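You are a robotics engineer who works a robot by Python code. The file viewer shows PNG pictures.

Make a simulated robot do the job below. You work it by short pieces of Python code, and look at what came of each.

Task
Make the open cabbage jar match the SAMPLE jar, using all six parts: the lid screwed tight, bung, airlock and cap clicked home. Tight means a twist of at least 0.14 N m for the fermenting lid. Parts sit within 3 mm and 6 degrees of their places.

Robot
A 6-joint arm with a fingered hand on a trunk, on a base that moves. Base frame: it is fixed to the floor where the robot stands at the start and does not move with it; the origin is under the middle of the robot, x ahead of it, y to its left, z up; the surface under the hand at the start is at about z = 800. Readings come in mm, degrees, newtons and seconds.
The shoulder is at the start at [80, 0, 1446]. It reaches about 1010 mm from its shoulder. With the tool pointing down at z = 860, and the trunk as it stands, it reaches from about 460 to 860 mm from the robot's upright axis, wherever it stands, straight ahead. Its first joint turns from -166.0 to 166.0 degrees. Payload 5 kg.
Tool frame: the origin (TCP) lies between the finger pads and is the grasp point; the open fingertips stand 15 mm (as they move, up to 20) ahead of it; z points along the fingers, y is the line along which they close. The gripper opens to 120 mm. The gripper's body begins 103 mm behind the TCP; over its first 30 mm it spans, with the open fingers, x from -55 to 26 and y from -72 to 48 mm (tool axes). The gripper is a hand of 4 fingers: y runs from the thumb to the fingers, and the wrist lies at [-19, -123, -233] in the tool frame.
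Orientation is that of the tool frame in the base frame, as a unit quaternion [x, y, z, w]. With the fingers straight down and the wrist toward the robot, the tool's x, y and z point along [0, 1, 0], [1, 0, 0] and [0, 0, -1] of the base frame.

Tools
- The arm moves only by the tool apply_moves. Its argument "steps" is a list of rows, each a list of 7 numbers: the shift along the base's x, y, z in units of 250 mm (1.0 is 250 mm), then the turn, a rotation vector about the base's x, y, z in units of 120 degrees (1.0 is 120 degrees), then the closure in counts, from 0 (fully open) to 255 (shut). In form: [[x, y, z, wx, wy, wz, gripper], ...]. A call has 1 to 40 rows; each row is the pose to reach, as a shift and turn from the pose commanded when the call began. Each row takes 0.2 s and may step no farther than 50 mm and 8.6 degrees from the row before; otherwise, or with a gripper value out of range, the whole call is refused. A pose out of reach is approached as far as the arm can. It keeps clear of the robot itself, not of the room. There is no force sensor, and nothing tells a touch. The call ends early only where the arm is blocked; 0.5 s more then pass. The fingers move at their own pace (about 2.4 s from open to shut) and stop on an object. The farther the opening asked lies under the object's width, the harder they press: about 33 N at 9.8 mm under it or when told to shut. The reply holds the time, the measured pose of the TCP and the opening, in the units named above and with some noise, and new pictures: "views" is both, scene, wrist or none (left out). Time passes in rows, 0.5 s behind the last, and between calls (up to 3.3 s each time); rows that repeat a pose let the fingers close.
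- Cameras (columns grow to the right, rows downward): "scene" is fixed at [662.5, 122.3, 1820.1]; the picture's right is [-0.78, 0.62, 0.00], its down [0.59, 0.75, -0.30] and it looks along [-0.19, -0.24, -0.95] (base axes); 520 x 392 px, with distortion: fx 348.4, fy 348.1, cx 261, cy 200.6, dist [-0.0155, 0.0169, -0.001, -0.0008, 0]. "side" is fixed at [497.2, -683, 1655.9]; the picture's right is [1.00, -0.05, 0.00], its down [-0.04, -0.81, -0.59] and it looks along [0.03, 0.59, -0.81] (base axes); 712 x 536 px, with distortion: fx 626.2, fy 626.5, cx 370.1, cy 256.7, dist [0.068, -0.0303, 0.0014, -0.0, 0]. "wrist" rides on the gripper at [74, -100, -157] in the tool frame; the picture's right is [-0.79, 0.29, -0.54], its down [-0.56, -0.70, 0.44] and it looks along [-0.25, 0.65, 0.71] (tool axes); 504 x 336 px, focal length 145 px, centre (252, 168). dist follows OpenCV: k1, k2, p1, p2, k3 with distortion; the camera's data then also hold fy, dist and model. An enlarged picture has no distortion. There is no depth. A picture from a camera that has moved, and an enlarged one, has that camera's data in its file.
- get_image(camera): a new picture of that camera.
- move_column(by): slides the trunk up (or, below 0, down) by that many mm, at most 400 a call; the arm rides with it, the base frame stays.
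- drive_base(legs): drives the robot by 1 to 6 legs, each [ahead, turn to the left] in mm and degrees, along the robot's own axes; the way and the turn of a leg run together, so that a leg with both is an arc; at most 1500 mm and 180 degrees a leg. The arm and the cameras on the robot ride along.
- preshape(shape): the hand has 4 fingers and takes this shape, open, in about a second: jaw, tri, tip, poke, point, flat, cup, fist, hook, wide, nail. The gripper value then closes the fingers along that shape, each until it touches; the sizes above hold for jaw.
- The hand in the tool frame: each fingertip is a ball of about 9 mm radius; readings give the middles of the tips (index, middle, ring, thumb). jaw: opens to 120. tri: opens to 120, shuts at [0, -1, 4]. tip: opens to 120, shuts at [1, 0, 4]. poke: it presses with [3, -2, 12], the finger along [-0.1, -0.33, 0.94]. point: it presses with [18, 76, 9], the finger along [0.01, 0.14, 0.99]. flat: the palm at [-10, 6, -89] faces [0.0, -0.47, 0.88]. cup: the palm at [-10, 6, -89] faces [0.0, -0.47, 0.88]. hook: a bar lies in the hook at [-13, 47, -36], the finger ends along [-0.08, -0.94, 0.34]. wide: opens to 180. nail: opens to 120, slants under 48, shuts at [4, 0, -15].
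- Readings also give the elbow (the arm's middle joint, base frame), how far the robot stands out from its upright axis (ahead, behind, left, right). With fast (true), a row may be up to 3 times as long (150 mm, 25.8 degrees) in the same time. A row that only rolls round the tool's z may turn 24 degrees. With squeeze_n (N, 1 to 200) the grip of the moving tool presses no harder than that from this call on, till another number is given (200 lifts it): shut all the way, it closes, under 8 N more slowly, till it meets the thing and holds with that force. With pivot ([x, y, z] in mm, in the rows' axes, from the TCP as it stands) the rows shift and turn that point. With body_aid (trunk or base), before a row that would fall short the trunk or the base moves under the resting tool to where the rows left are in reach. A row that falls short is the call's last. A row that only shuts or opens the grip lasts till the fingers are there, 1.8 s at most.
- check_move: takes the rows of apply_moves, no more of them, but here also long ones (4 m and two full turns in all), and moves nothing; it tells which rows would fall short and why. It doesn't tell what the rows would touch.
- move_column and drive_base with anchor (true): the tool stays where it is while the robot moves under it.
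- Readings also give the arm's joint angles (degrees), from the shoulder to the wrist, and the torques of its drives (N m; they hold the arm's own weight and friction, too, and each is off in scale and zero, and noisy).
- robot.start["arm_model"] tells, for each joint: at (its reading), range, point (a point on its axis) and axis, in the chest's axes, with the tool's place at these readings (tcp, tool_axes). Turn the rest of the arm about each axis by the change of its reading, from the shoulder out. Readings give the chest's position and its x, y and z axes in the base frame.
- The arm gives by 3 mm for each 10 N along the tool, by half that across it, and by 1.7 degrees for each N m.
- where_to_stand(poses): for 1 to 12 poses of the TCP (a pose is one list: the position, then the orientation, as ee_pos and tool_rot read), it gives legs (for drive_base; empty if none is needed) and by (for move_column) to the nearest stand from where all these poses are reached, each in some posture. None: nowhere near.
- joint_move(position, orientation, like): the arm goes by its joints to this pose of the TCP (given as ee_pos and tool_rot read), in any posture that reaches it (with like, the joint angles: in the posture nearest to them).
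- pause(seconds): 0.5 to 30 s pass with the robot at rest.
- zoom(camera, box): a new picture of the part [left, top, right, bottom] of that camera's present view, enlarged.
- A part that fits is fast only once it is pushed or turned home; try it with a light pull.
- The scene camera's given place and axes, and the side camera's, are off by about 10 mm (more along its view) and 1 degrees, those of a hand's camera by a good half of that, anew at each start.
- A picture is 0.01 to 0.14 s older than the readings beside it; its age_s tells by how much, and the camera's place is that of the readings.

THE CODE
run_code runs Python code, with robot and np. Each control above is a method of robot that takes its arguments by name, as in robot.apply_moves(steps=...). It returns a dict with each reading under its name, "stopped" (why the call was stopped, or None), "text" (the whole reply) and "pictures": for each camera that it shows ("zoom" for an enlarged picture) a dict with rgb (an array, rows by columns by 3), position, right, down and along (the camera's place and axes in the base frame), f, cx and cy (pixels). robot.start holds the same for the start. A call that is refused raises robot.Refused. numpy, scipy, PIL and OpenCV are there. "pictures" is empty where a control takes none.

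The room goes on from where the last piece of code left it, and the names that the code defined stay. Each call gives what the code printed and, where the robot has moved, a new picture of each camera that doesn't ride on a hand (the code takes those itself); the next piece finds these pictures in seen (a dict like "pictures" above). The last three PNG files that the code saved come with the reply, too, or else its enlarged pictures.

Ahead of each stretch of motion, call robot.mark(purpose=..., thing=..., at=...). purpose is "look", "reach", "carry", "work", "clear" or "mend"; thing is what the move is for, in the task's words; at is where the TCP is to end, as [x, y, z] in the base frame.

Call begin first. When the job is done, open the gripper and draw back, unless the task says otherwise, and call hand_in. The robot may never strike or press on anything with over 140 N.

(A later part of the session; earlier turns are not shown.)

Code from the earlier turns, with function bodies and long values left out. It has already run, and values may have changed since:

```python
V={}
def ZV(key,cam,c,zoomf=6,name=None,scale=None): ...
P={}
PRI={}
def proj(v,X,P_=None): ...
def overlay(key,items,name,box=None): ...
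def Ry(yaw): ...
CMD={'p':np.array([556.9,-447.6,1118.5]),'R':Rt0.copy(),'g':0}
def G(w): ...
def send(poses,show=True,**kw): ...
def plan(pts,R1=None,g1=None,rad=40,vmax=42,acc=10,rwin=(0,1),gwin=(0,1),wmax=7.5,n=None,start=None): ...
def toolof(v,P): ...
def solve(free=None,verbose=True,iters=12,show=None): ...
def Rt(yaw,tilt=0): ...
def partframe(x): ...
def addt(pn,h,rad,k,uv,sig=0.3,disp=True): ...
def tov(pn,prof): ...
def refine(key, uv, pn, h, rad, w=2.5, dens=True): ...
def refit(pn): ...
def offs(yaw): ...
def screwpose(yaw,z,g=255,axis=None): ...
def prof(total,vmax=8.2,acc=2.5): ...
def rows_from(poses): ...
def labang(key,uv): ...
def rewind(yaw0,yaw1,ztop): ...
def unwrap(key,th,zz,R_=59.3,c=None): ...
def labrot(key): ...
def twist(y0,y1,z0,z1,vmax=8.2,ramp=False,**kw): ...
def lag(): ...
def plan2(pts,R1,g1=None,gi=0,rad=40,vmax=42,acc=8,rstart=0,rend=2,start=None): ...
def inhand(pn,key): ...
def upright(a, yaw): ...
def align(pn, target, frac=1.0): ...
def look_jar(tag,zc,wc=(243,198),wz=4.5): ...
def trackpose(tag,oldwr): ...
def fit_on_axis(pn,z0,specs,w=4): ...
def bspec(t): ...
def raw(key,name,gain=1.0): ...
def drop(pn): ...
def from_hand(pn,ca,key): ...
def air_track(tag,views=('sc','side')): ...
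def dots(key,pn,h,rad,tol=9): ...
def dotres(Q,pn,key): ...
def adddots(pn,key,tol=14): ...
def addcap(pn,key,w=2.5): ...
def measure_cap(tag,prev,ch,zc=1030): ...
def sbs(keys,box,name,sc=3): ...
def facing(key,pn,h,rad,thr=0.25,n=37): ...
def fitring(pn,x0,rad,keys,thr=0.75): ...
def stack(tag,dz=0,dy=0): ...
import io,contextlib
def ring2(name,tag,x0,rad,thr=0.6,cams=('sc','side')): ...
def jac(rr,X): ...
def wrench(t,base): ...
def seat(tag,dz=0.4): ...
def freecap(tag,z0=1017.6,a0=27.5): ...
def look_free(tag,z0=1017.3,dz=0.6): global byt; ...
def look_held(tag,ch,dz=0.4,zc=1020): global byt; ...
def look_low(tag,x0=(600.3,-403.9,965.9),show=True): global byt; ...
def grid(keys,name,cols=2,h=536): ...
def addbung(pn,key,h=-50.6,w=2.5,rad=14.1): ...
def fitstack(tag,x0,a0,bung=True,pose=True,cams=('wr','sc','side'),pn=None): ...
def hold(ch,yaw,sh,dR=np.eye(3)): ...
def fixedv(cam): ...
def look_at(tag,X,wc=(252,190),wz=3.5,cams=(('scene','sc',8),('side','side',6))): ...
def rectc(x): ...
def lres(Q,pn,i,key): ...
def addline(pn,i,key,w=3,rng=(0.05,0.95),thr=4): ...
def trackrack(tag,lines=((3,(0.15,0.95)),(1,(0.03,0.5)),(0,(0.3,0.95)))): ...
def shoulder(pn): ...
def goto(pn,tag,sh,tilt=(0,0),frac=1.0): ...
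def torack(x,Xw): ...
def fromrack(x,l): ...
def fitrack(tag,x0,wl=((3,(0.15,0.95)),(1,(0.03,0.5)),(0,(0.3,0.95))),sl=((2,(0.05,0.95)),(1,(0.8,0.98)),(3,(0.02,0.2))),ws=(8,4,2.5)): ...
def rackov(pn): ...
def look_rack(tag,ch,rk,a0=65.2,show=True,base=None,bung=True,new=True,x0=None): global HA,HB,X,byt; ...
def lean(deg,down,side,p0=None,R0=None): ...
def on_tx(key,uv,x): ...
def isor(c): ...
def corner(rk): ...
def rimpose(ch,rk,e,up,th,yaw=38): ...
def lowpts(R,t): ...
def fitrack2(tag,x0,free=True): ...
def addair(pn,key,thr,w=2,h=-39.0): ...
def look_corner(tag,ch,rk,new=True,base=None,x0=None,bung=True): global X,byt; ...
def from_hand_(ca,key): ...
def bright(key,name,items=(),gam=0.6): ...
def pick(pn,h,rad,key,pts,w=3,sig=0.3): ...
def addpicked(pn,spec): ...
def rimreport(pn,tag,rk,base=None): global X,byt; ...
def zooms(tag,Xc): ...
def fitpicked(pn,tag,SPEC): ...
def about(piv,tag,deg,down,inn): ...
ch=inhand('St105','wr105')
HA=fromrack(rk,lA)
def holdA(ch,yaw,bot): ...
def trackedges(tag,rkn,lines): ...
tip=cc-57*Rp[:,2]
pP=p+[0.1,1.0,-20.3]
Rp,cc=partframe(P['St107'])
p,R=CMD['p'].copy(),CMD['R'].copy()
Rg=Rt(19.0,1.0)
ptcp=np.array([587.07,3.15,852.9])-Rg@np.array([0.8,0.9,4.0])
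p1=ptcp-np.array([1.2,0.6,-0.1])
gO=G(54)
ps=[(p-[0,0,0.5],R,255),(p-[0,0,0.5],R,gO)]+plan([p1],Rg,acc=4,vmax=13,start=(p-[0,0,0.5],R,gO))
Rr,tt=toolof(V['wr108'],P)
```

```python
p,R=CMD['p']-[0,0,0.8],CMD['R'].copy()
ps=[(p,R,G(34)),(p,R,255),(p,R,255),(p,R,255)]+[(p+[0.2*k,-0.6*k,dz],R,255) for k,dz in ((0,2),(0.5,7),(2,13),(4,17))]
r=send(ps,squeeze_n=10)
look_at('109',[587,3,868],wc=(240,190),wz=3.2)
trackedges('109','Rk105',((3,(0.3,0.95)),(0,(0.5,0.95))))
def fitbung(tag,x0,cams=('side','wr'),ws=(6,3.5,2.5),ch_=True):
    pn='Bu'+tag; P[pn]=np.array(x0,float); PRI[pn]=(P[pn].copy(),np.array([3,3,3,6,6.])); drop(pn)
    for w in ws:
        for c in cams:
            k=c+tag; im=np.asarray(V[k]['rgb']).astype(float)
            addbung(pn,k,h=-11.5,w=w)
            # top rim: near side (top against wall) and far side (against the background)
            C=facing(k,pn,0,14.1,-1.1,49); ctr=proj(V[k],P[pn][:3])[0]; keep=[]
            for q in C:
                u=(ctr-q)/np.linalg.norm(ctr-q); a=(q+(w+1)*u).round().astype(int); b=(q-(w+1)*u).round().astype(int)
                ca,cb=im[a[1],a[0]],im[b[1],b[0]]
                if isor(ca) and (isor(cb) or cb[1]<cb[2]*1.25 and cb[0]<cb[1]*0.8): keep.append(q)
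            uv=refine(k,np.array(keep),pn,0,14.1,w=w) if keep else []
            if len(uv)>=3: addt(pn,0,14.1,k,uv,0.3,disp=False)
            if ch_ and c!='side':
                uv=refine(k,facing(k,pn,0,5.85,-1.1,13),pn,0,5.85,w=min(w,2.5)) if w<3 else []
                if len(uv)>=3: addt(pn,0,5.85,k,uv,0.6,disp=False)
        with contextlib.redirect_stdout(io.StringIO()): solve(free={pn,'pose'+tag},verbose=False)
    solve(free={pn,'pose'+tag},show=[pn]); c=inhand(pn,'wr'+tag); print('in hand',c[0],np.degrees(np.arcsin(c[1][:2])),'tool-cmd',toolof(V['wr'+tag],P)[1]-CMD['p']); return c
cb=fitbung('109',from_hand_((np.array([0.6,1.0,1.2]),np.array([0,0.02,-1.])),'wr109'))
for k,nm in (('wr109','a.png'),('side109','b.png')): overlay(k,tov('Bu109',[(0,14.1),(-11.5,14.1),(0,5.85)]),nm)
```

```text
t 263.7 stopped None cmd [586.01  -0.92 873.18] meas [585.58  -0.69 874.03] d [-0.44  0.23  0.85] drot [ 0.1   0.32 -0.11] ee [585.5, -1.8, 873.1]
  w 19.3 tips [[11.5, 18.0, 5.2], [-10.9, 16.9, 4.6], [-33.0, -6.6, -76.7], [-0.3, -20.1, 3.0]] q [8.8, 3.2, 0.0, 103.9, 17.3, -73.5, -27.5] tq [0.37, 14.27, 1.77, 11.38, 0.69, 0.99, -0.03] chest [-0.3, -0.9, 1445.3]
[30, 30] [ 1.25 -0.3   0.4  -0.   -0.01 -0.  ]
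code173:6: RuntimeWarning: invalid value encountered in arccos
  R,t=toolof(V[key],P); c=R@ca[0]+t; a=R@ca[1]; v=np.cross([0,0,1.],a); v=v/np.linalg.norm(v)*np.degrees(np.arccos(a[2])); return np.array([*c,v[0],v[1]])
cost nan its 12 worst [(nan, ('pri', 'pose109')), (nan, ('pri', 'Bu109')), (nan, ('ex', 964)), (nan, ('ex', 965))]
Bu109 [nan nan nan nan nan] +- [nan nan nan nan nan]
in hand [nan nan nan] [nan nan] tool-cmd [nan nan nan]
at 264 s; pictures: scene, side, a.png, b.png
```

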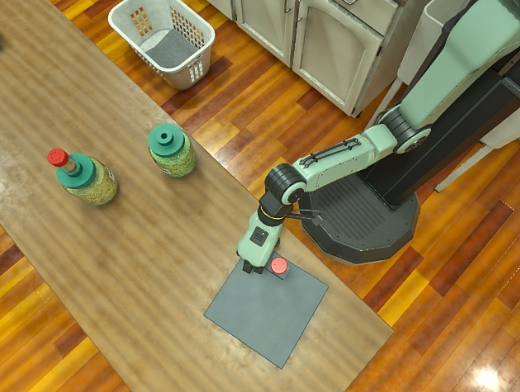

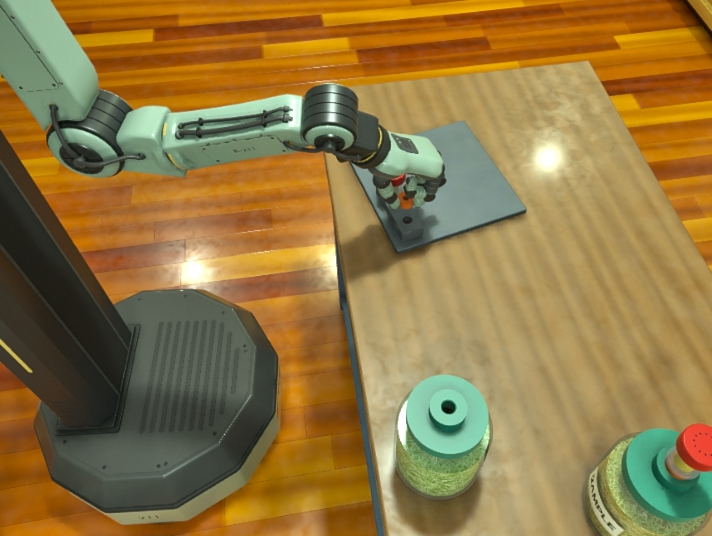

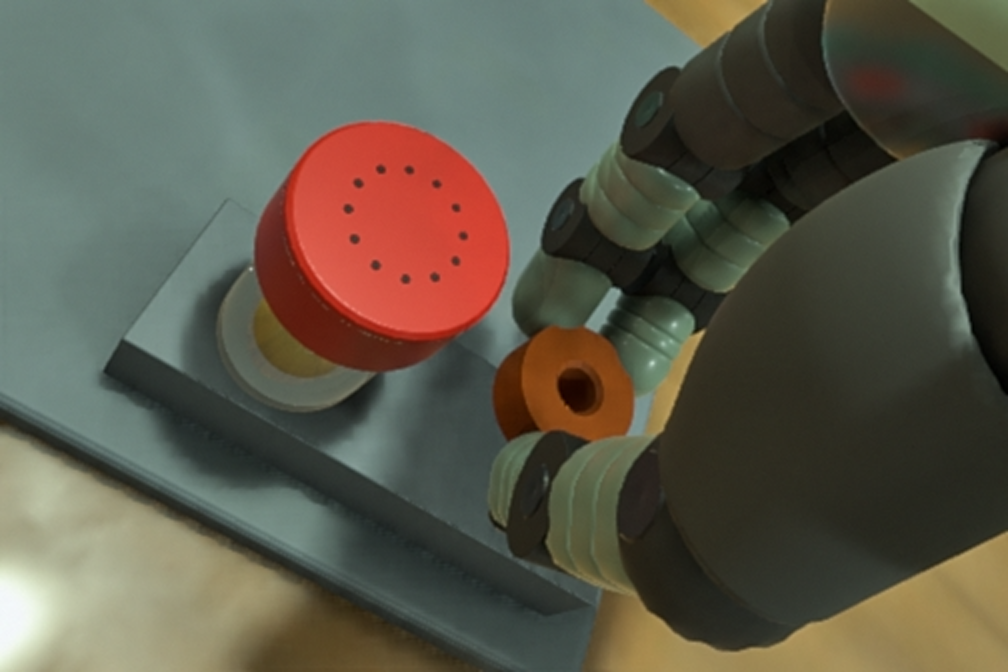

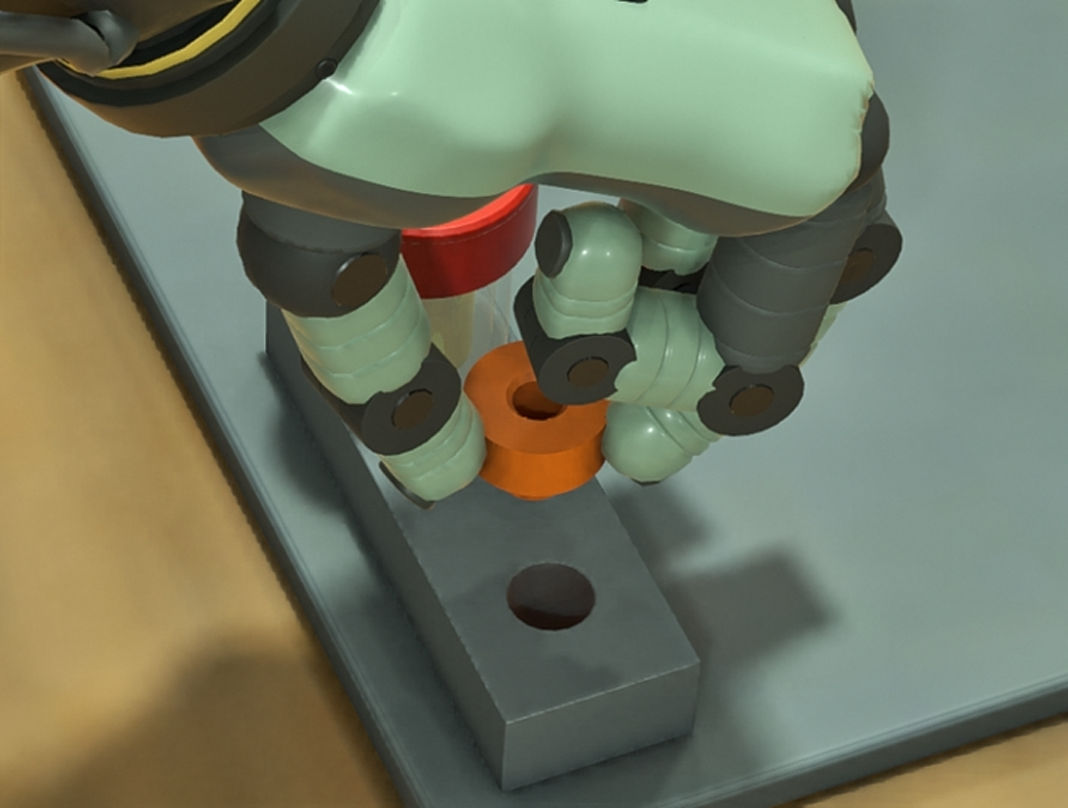

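```python
def from_hand_(ca,key):
    R,t=toolof(V[key],P); c=R@ca[0]+t; a=R@ca[1]; a=a/np.linalg.norm(a); v=np.cross([0,0,1.],a); n=np.linalg.norm(v); v=v/max(n,1e-9)*np.degrees(np.arcsin(n)); return np.array([*c,v[0],v[1]])
P['pose109']=np.array([1.25,-0.3,0.4,0,0,0.]); P['Bu109']=np.array([587,1,873,0,0.]); PRI['Bu109']=(P['Bu109'].copy(),np.ones(5))
cb=fitbung('109',from_hand_((np.array([0.6,1.0,1.2]),np.array([0,0.02,-1.])),'wr109'))
for k,nm in (('wr109','a.png'),('side109','b.png')): overlay(k,tov('Bu109',[(0,14.1),(-11.5,14.1),(0,5.85)]),nm)
print([k for k in P if np.isnan(P[k]).any()])
```

```text
cost 5.6 its 1 worst [(1.8, ('ex', 966)), (1.5, ('ex', 970)), (1.4, ('pri', 'pose109')), (1.3, ('ex', 964)), (0.9, ('ex', 967)), (0.8, ('ex', 968))]
Bu109 [587.02  -0.64 874.11  -0.5    1.25] +- [0.18 0.31 0.4  0.9  1.14]
in hand [ 0.26  0.19 -0.13] [0.28 2.11] tool-cmd [ 0.91 -0.03  0.79]
[]
at 264 s; pictures: a.png, b.png
```

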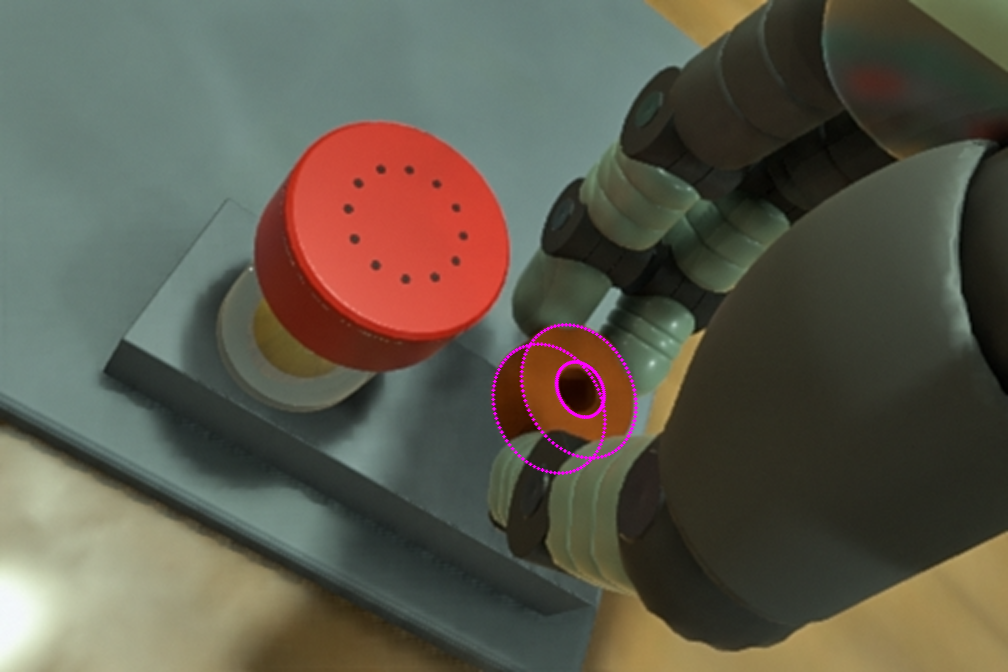

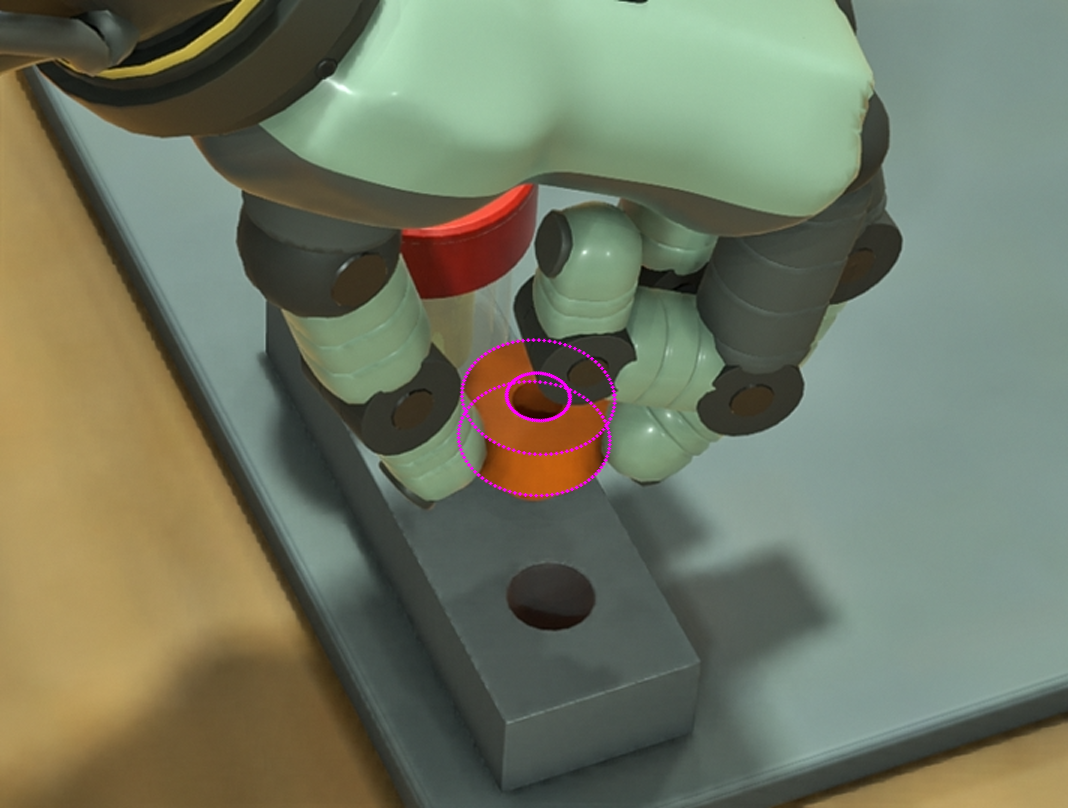

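```python
JX=np.array([600.11,-403.92]); R1=upright(cb[1],-20); p1=np.r_[JX,992.0]-R1@cb[0]-np.array([0.9,0.2,-0.3])
robot.mark(purpose='mend',thing='bung',at=[float(x) for x in p1-[0,0,10]])
ps=plan2([[592,-130,950],[598,-300,1015],[p1[0],p1[1],1015],p1],R1,rad=45,vmax=44,acc=8,rstart=1,rend=3)
for q in ps: print(q[0])
r=send(ps)
with contextlib.redirect_stdout(io.StringIO()): look_jar('110',985); trackpose('110','wr38')
print(P['pose110'])
cb2=fitbung('110',from_hand_(cb,'wr110'),cams=('sc','wr'))
Rp,cc=partframe(P['Bu110']); print('stem end minus hole',cc-22.65*Rp[:,2]-np.r_[JX,965.8])
for k,nm in (('wr110','a.png'),('sc110','b.png')): overlay(k,tov('Bu110',[(0,14.1),(-11.5,14.1),(0,5.85)]),nm)
```

```text
[586.17  -4.21 875.14]
[586.62 -14.07 881.01]
[587.39 -30.51 890.79]
[588.45 -53.52 904.48]
[589.83 -83.1  922.09]
[ 591.44 -119.28  942.49]
[ 592.99 -158.29  960.59]
[ 594.41 -198.39  976.15]
[ 595.83 -238.58  991.52]
[ 597.19 -279.09 1005.94]
[ 598.09 -319.86 1013.72]
[ 598.49 -354.27 1015.  ]
[ 598.73 -380.96 1013.21]
[ 598.89 -398.35 1005.75]
[ 598.94 -403.95  995.97]
[ 598.95 -404.3   992.17]
t 267.4 stopped None cmd [ 598.95 -404.3   992.17] meas [ 600.2  -403.92  990.37] d [ 1.25  0.39 -1.8 ] drot [ 0.14 -0.14  0.24] ee [598.8, -404.0, 991.7]
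  w 19.6 tips [[11.5, 18.0, 5.2], [-12.0, 17.7, 3.7], [-32.8, -4.7, -77.1], [1.2, -20.4, 2.5]] q [44.3, 27.3, 0.0, 89.2, 15.7, -80.3, -21.9] tq [-0.04, 23.3, 1.54, 10.82, 0.53, 1.25, -0.05] chest [-0.3, -1.0, 1445.3]
[-0.09 -0.06  0.41  0.   -0.02  0.  ]
cost 2.2 its 1 worst [(0.9, ('ex', 973)), (0.8, ('ex', 971)), (0.8, ('ex', 978)), (0.8, ('ex', 975)), (0.7, ('ex', 977)), (0.7, ('ex', 972))]
Bu110 [ 600.5  -403.47  991.     -1.04   -1.45] +- [0.15 0.37 0.57 0.72 1.47]
in hand [ 0.63  0.15 -0.3 ] [0.94 0.49] tool-cmd [ 1.21  0.3  -1.48]
stem end minus hole [0.96 0.04 2.56]
at 267 s; pictures: scene, side, a.png, b.png
```

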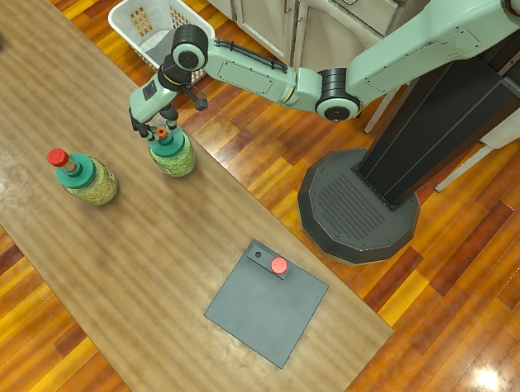

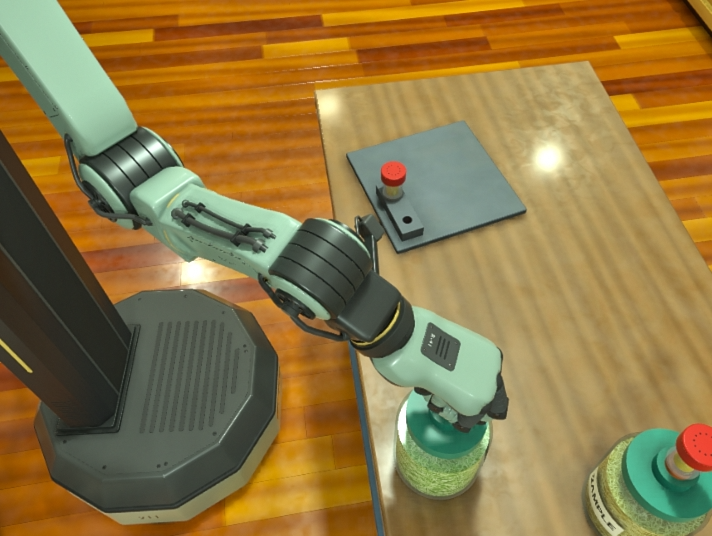

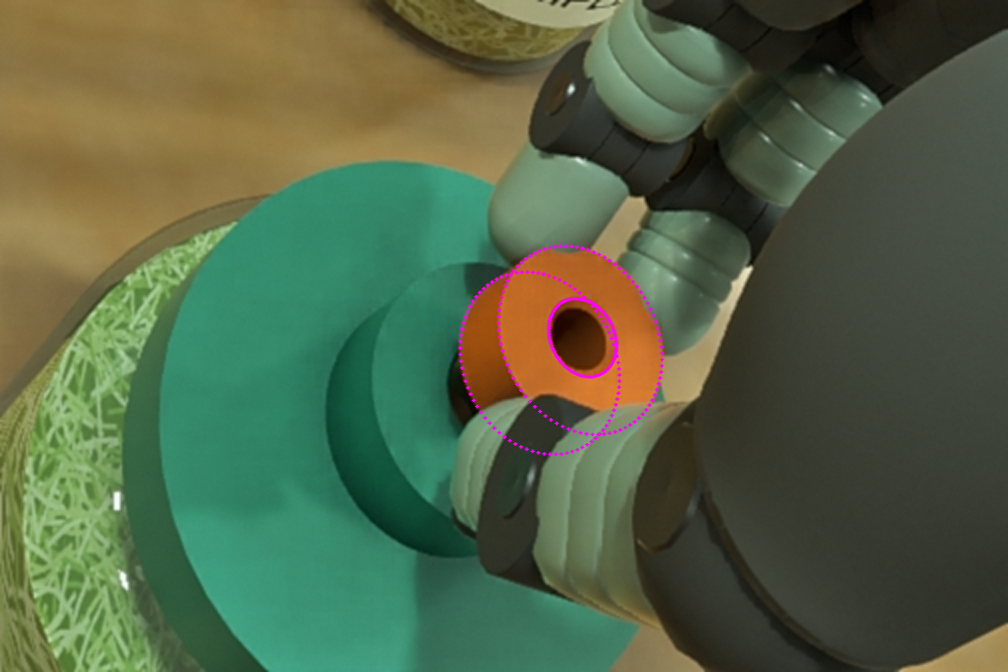

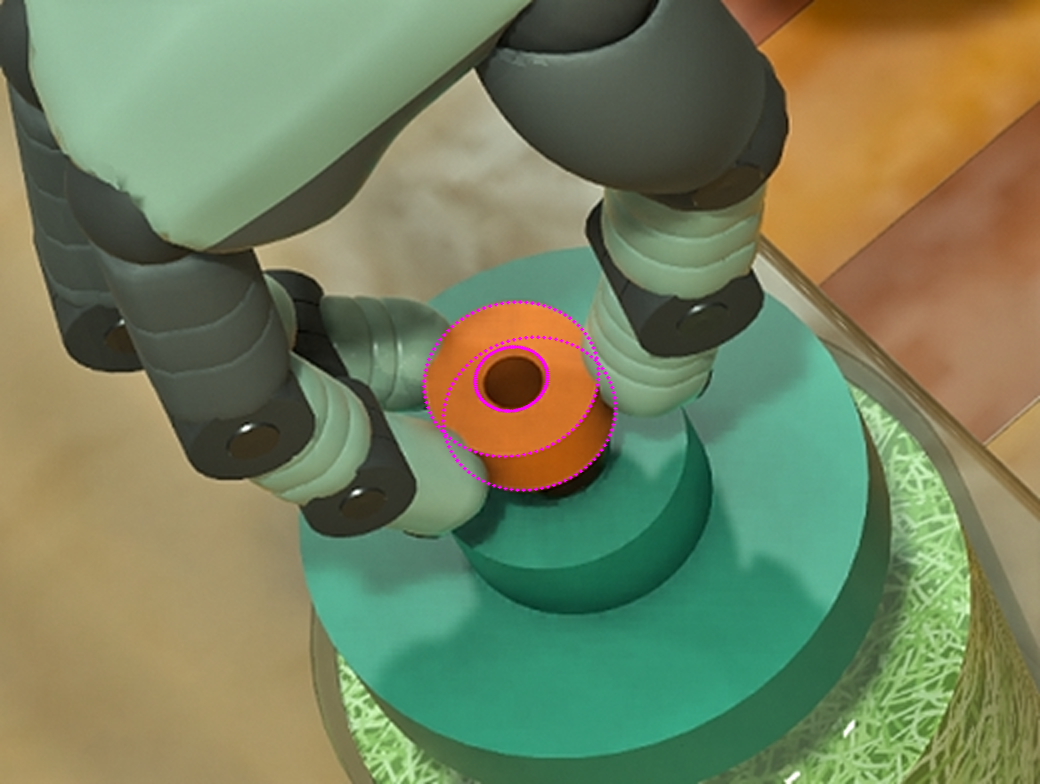

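```python
p,R=CMD['p'].copy(),CMD['R'].copy(); pL=p+[-0.7,-0.2,-8.0]; gO=G(40); RT=Ry(-20)
pT=np.array([629.6,-414.6,998.0])
robot.mark(purpose='mend',thing='bung',at=[float(x) for x in pT])
ps=[(p+[-0.5,-0.15,-1.2],R,255),(p+[-0.7,-0.2,-4],R,255),(p+[-0.7,-0.2,-6.8],R,255),(pL,R,255),(pL,R,255),(pL+[0,0,0.5],R,gO)]
ps+=plan([np.r_[pL[:2],1002],np.r_[pT[:2],1002],pT],RT,rad=7,vmax=14,acc=5,start=(pL+[0,0,0.5],R,gO))
for q in ps: print(q[0],q[2])
r=send(ps,squeeze_n=20)
with contextlib.redirect_stdout(io.StringIO()): look_jar('111',985,wc=(228,215),wz=4); trackpose('111','wr38')
seat('111',1.1); print('tool-cmd',toolof(V['wr111'],P)[1]-CMD['p'])
overlay('sc111',tov('Bg2_111',[(0,14.1)]),'b.png'); overlay('side111',tov('Bg2_111',[(0,14.1)]),'a.png')
```

```text
[ 598.45 -404.45  990.97] 255
[ 598.25 -404.5   988.17] 255
[ 598.25 -404.5   985.37] 255
[ 598.25 -404.5   984.17] 255
[ 598.25 -404.5   984.17] 255
[ 598.25 -404.5   984.67] 170.00000000000003
[ 598.25 -404.5   986.72] 170.00000000000003
[ 598.25 -404.5   992.89] 170.00000000000003
[ 601.93 -405.69 1001.54] 170.00000000000003
[ 613.94 -409.56 1002.  ] 170.00000000000003
[ 623.73 -412.71 1001.98] 170.00000000000003
[ 629.06 -414.43  999.95] 170.00000000000003
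[ 629.6 -414.6  998. ] 170.00000000000003
t 271.3 stopped None cmd [ 629.6 -414.6  998. ] meas [ 630.54 -414.08  997.64] d [ 0.94  0.52 -0.36] drot [-0.06  0.23  0.12] ee [630.8, -414.8, 999.0]
  w 40.4 tips [[11.7, 29.2, 5.0], [-10.9, 29.3, 5.2], [-32.7, -9.5, -66.3], [0.4, -30.0, 3.3]] q [42.4, 33.2, 0.0, 81.3, 13.3, -80.0, -20.7] tq [0.92, 25.25, 2.17, 12.05, 0.5, 1.2, 0.01] chest [-0.2, -0.9, 1445.3]
111 bung against its clicked place [ 0.03 -0.07  1.13]
tool-cmd [ 1.19 -0.14 -0.23]
at 271 s; pictures: scene, side, b.png, a.png
```

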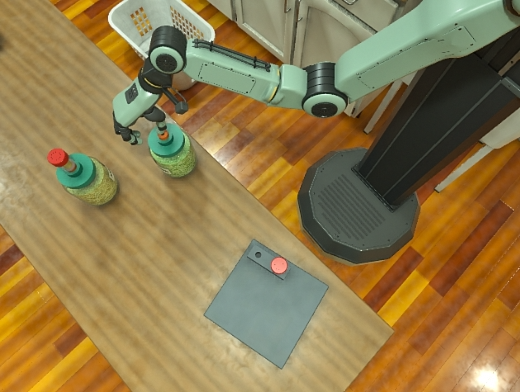

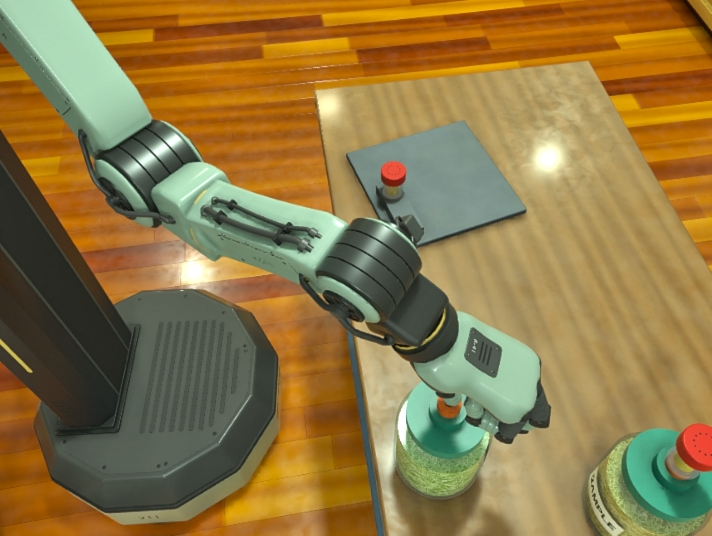

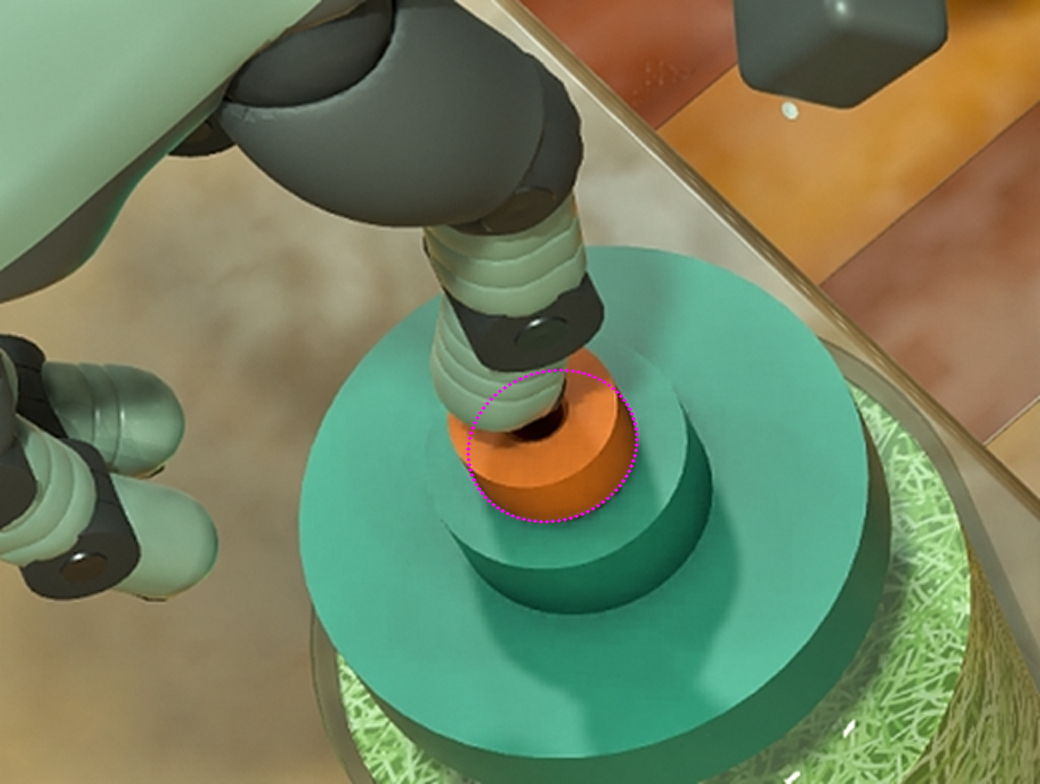

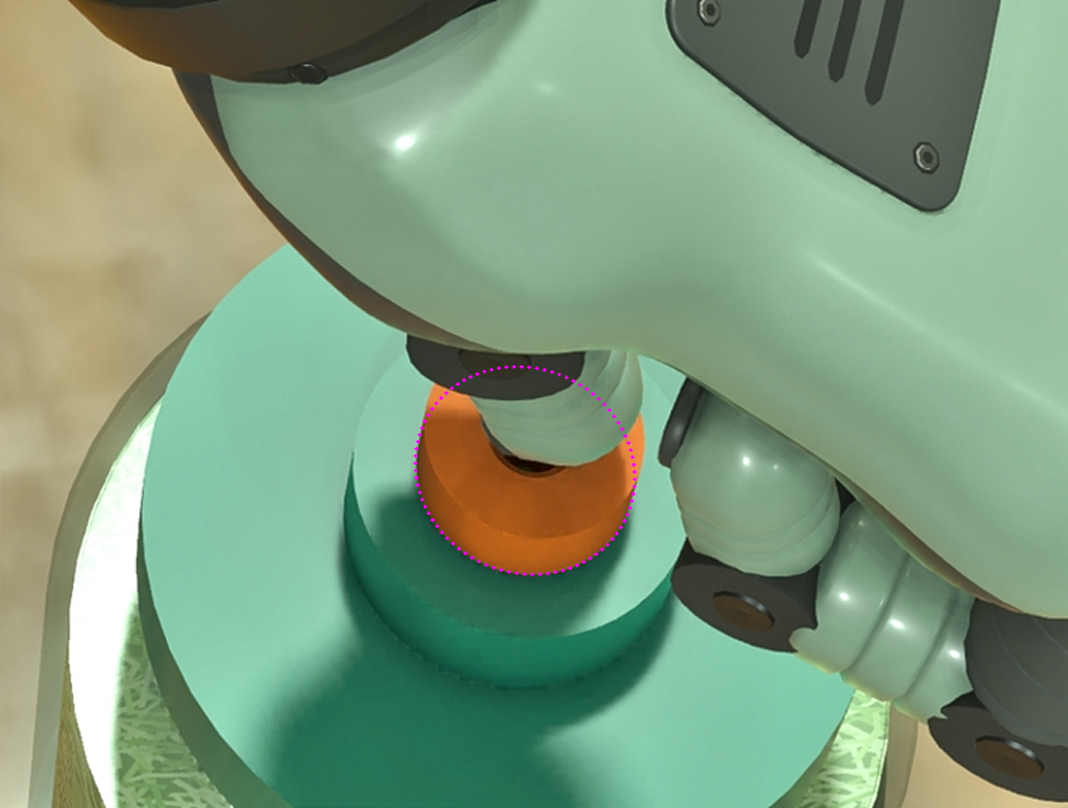

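```python
robot.mark(purpose='work',thing='bung',at=[629.6,-414.6,992.0])
r=send([(np.r_[pT[:2],z],RT,gO) for z in (995.5,992.5,989.5,986.5,984.2,984.2)])
with contextlib.redirect_stdout(io.StringIO()): look_jar('112',985,wc=(228,215),wz=4); trackpose('112','wr38')
seat('112',0); print('tool-cmd',toolof(V['wr112'],P)[1]-CMD['p'])
overlay('sc112',tov('Bg2_112',[(0,14.1)]),'b.png')
```

```text
t 273.0 stopped None cmd [ 629.6 -414.6  984.2] meas [ 630.94 -415.91  991.94] d [ 1.34 -1.31  7.74] drot [-0.11  0.38  0.02] ee [631.0, -414.4, 993.5]
  w 39.1 tips [[11.7, 29.2, 5.0], [-10.9, 29.3, 5.2], [-32.7, -9.5, -66.3], [1.1, -30.9, 4.2]] q [42.3, 33.1, 0.0, 80.2, 13.2, -79.0, -20.8] tq [0.86, 17.2, 1.55, 6.02, -0.16, 0.25, -0.15] chest [-1.7, 0.6, 1446.0]
112 bung against its clicked place [ 0.01 -0.01 -0.01]
tool-cmd [ 1.21 -0.08  7.94]
at 273 s; pictures: scene, side, b.png
```

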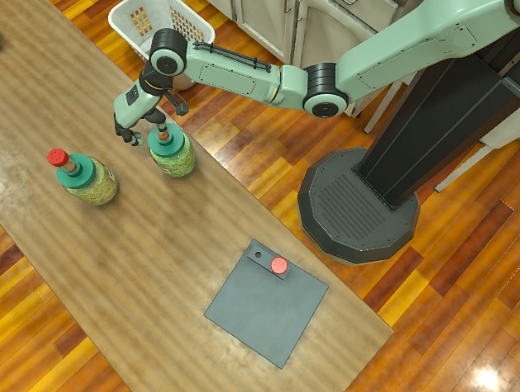

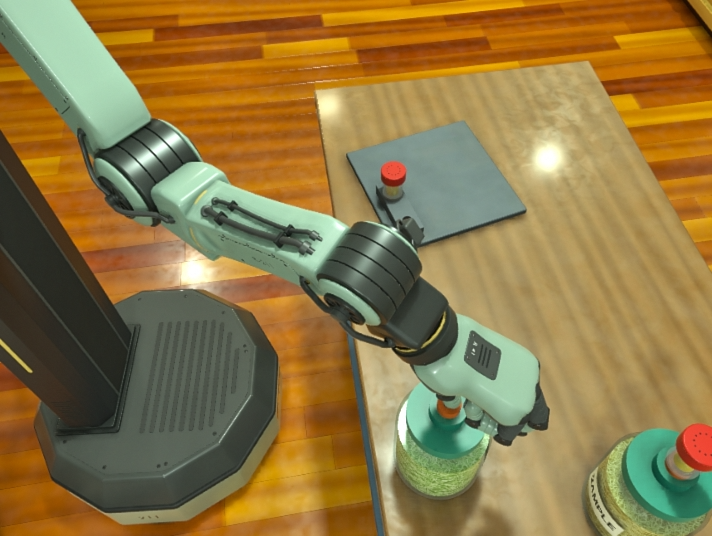

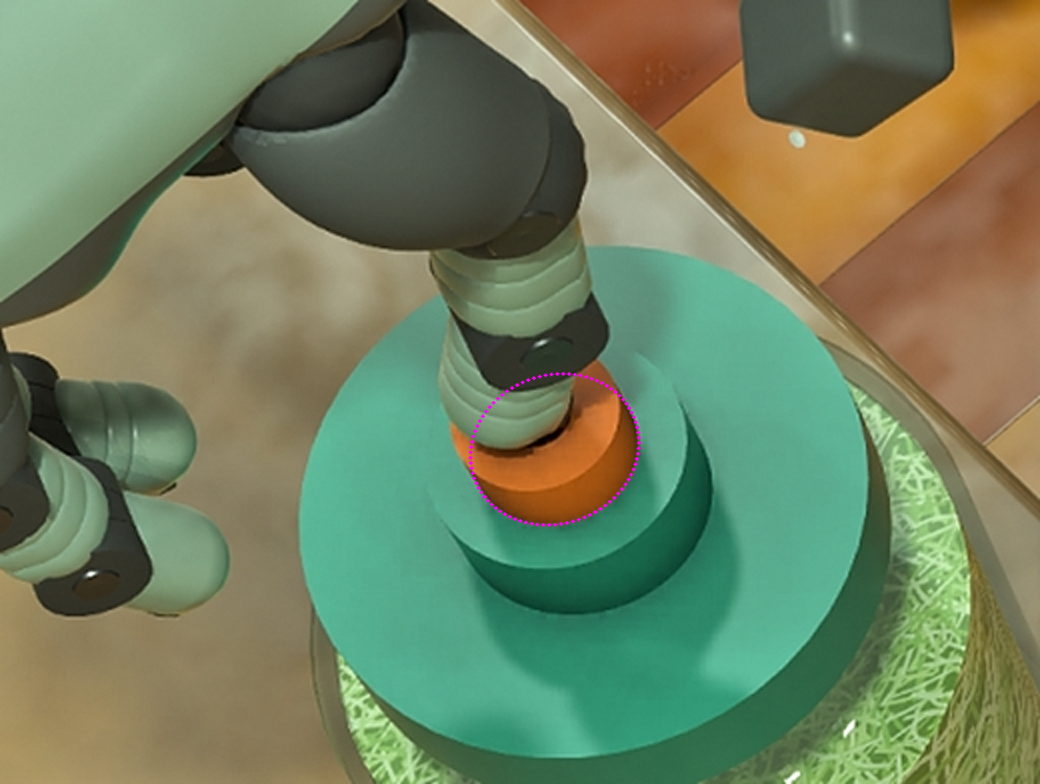

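```python
look_at('113',[572,40,865])
pn='St113'; P[pn]=np.array([569.2,46.4,872.3,0,0.]); PRI[pn]=(P[pn].copy(),np.array([3,3,2,3,3.])); P[pn+'.a']=np.array([72.6]); PRI[pn+'.a']=(P[pn+'.a'].copy(),np.array([10.]))
with contextlib.redirect_stdout(io.StringIO()):
    for k in ('sc113','side113'): adddots(pn,k,20)
    solve(free={pn,pn+'.a'},verbose=False)
    for w in (4,2.5):
        addcap(pn,'side113',w); solve(free={pn,pn+'.a'},verbose=False)
solve(free={pn,pn+'.a'},show=[pn]); overlay('side113',tov(pn,[(0,21.15),(18.56,11),(-39,17.23)]),'a.png')
Rg=Rt(19.0,1.0); c=P[pn][:3]
ptcp=np.array([c[0],c[1],c[2]-39+20.5])-Rg@np.array([1.3,0.6,4.0]); p1=ptcp-np.array([1.0,0.0,-0.2]); ex=Rg[:,0]*[1,1,0]
p,R,g0=CMD['p'].copy(),CMD['R'].copy(),CMD['g']
ps=[(np.r_[p[:2],z],R,g0) for z in (988,995,1004)]
ps+=plan2([np.r_[p[:2]+[0,10],1022],[622,-290,1015],p1-135*ex+[0,0,45],p1-62*ex+[0,0,3],p1],Rg,G(60),gi=3,rad=40,vmax=42,acc=6,rstart=1,rend=6,start=(ps[-1][0],R,g0))
for q in ps: print(q[0],q[2],(Rg.T@(q[0]-p1)).round(1))
print(robot.check_move(steps=rows_from(ps))['text'])
```

```text
cost 11.0 its 1 worst [(3.5, ('ex', 991)), (3.0, ('ex', 992)), (1.0, ('ex', 993)), (0.3, ('pri', 'St113')), (0.0, ('pri', 'St113.a'))]
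St113 [569.14  47.2  872.09  -0.02   0.03] +- [0.09 0.09 0.04 0.25 0.26]
St113.a [72.65] +- [0.11]
[ 629.6 -414.6  988. ] 170.00000000000003 [-455.3  -89.3 -131.8]
[ 629.6 -414.6  995. ] 170.00000000000003 [-455.3  -89.2 -138.8]
[ 629.6 -414.6 1004. ] 170.00000000000003 [-455.3  -89.  -147.8]
[ 629.59 -413.12 1006.31] 170.00000000000003 [-453.9  -88.5 -150.1]
[ 629.42 -407.27 1012.06] 170.00000000000003 [-448.4  -86.6 -155.8]
[ 628.81 -394.78 1017.56] 170.00000000000003 [-436.4  -83.1 -161.3]
[ 627.67 -375.76 1019.84] 127.5 [-418.   -77.9 -163.4]
[ 626.05 -351.12 1018.73] 127.5 [-394.2  -71.4 -162.2]
[ 624.07 -321.04 1016.69] 127.5 [-365.1  -63.6 -160. ]
[ 621.95 -286.2  1009.37] 127.5 [-331.5  -54.3 -152.6]
[ 620.04 -249.78  993.31] 127.5 [-296.4  -44.6 -136.3]
[ 618.33 -214.44  974.25] 127.5 [-262.4  -35.  -117.1]
[ 616.61 -179.09  955.19] 127.5 [-228.4  -25.5  -97.9]
[ 614.89 -143.75  936.13] 127.5 [-194.5  -15.9  -78.6]
[ 613.02 -108.42  917.05] 127.5 [-160.5   -6.5  -59.4]
[607.7  -73.99 897.63] 127.5 [-126.2   -0.7  -39.9]
[598.93 -44.27 879.9 ] 127.5 [-95.2   0.4 -22.1]
[589.97 -18.25 867.51] 127.5 [-67.7   0.2  -9.7]
[582.18   4.36 861.3 ] 127.5 [-43.8   0.1  -3.5]
[575.97  22.4  859.  ] 127.5 [-24.7   0.   -1.2]
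[571.5   35.37 858.31] 127.5 [-11.    0.   -0.5]
[568.82  43.16 857.91] 127.5 [-2.7  0.  -0.1]
[567.93  45.75 857.78] 127.5 [0. 0. 0.]
every row is in reach
fingertips at the last pose, as now bent (base frame): [[592.0, 67.0, 854.0], [599.0, 45.0, 854.0], [569.0, 11.0, 924.0], [540.0, 36.0, 854.0]]
at 273 s; pictures: scene, side, a.png
```

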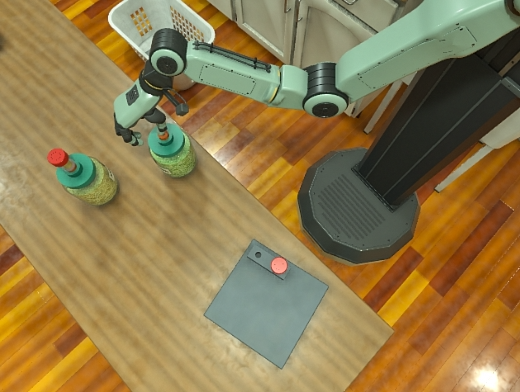

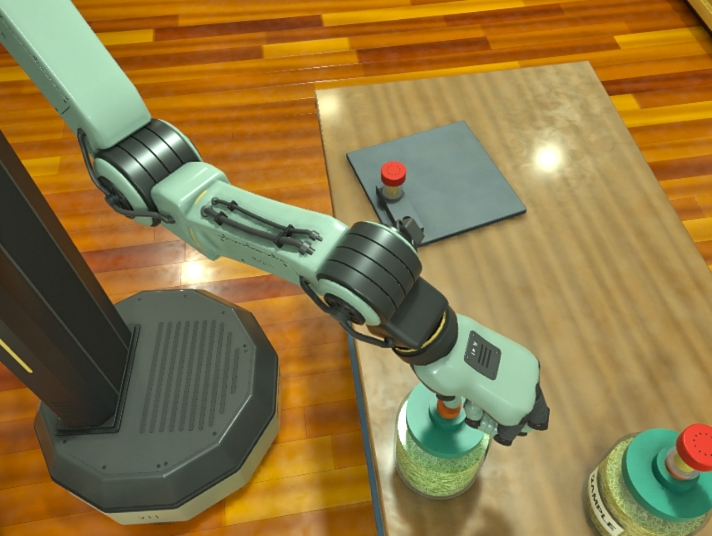

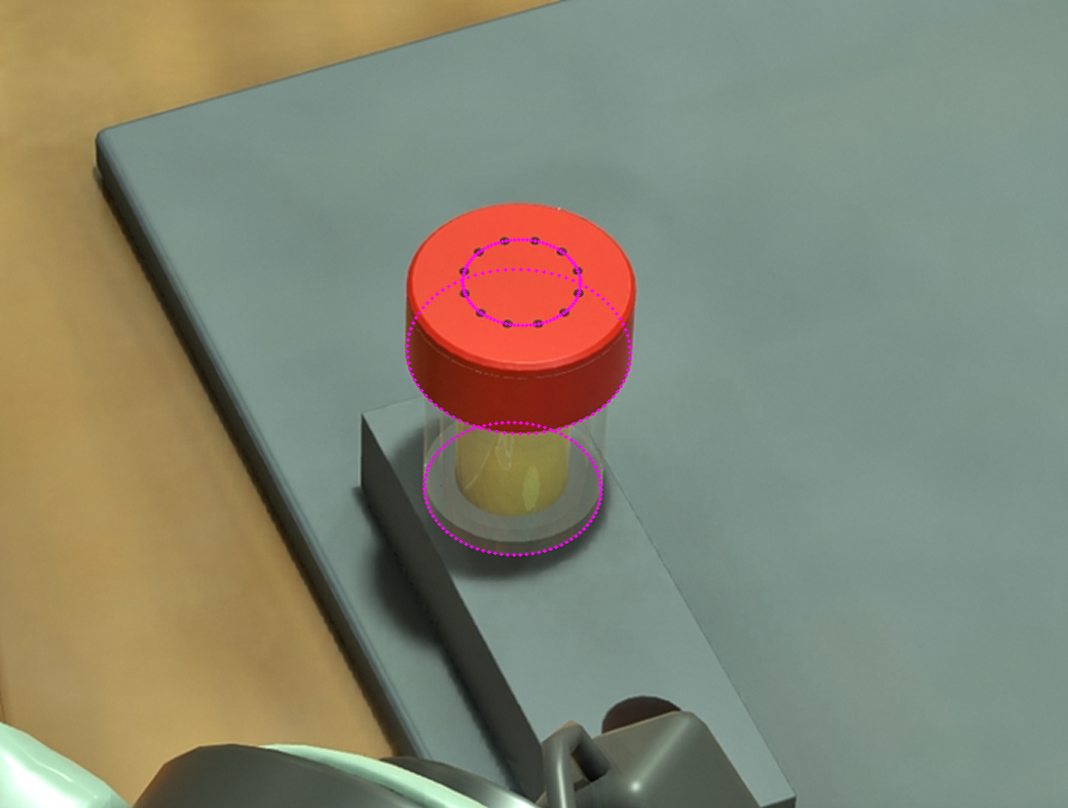

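```python
robot.mark(purpose='reach',thing='airlock',at=[float(x) for x in p1])
r=send(ps+[(p1,Rg,G(60)),(p1,Rg,G(40)),(p1,Rg,255),(p1,Rg,255),(p1,Rg,255)],squeeze_n=20)
robot.mark(purpose='carry',thing='airlock',at=[600.0,-404.0,1002.0])
r=send([(p1+[0,0,dz],Rg,255) for dz in (2,7,14,21,26,28)])
look_at('114',[570,45,885],wc=(252,190),wz=3.5); trackedges('114','Rk105',((0,(0.05,0.95)),(3,(0.72,0.98)),(1,(0.02,0.12))))
fitstack('114',P['St113']+[0.3,0,28,0,0],72.6,cams=('wr','side'),bung=False)
print(addair('St114','side114',0.5,2),addair('St114','wr114',0.6,2)); solve(free={'St114','St114.a','pose114'},show=['St114'])
ch=inhand('St114','wr114'); print(ch[0],np.degrees(np.arcsin(ch[1][:2])))
for k,nm in (('wr114','a.png'),('side114','b.png')): overlay(k,tov('St114',[(0,21.15),(-39,17.23)]),nm)
with contextlib.redirect_stdout(io.StringIO()):
    for cam,nm,zf in (('scene','sc',8),('side','side',6)): ZV(nm+'114j',cam,proj(fixedv(cam),np.r_[JX,985])[0],zf)
seat('114j',0)
```

```text
t 280.6 stopped None cmd [567.93  45.75 857.78] meas [569.38  44.9  857.56] d [ 1.46 -0.85 -0.22] drot [0.   0.05 0.01] ee [569.2, 44.5, 859.1]
  w 26.6 tips [[12.8, 20.9, 5.1], [-12.2, 19.0, 3.9], [-32.7, -6.6, -74.9], [-0.3, -25.1, 3.0]] q [2.3, -0.2, 0.0, 105.3, 13.7, -69.6, -21.9] tq [0.59, 11.62, 1.77, 11.43, 0.45, 0.89, 0.0] chest [0.1, 1.0, 1446.1]
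t 282.1 stopped None cmd [567.93  45.75 885.78] meas [568.69  46.29 886.12] d [0.76 0.53 0.35] drot [-0.18  0.12 -0.15] ee [568.3, 46.5, 885.6]
  w 25.9 tips [[12.8, 20.9, 5.1], [-12.2, 19.0, 3.9], [-33.6, -5.3, -78.8], [-0.3, -25.1, 3.0]] q [2.0, 0.4, 0.0, 109.4, 13.1, -74.1, -20.5] tq [0.5, 12.28, 1.36, 11.68, 0.5, 1.16, 0.12] chest [0.2, 0.9, 1446.1]
[30, 30, 25] [ 1.18 -0.21 -1.08 -0.04  0.02  0.04]
cost 8.8 its 1 worst [(2.1, ('ex', 995)), (1.8, ('ex', 996)), (1.8, ('ex', 997)), (1.8, ('ex', 999)), (1.3, ('pri', 'pose114')), (0.8, ('ex', 1000))]
St114 [566.49  48.72 900.9   -1.01  -1.66] +- [0.14 0.2  0.19 0.34 0.43]
St114.a [74.98] +- [0.21]
dots {'wr': 7, 'side': 5} bung pts {} in hand [  3.34  -1.63 -15.16] [ 1.29 -0.33] shoulder [567.96  47.82 850.33] tool-cmd [1.43 0.36 0.  ]
46 36
cost 9.3 its 2 worst [(2.2, ('ex', 995)), (1.9, ('ex', 996)), (1.8, ('ex', 999)), (1.7, ('ex', 997)), (1.2, ('pri', 'pose114')), (0.8, ('ex', 1000))]
St114 [566.46  48.75 900.9   -0.87  -1.56] +- [0.07 0.17 0.17 0.21 0.19]
St114.a [75.] +- [0.21]
[  3.38  -1.63 -15.13] [ 1.13 -0.28]
114j bung against its clicked place [0.   0.02 0.04]
at 282 s; pictures: scene, side, a.png, b.png
```

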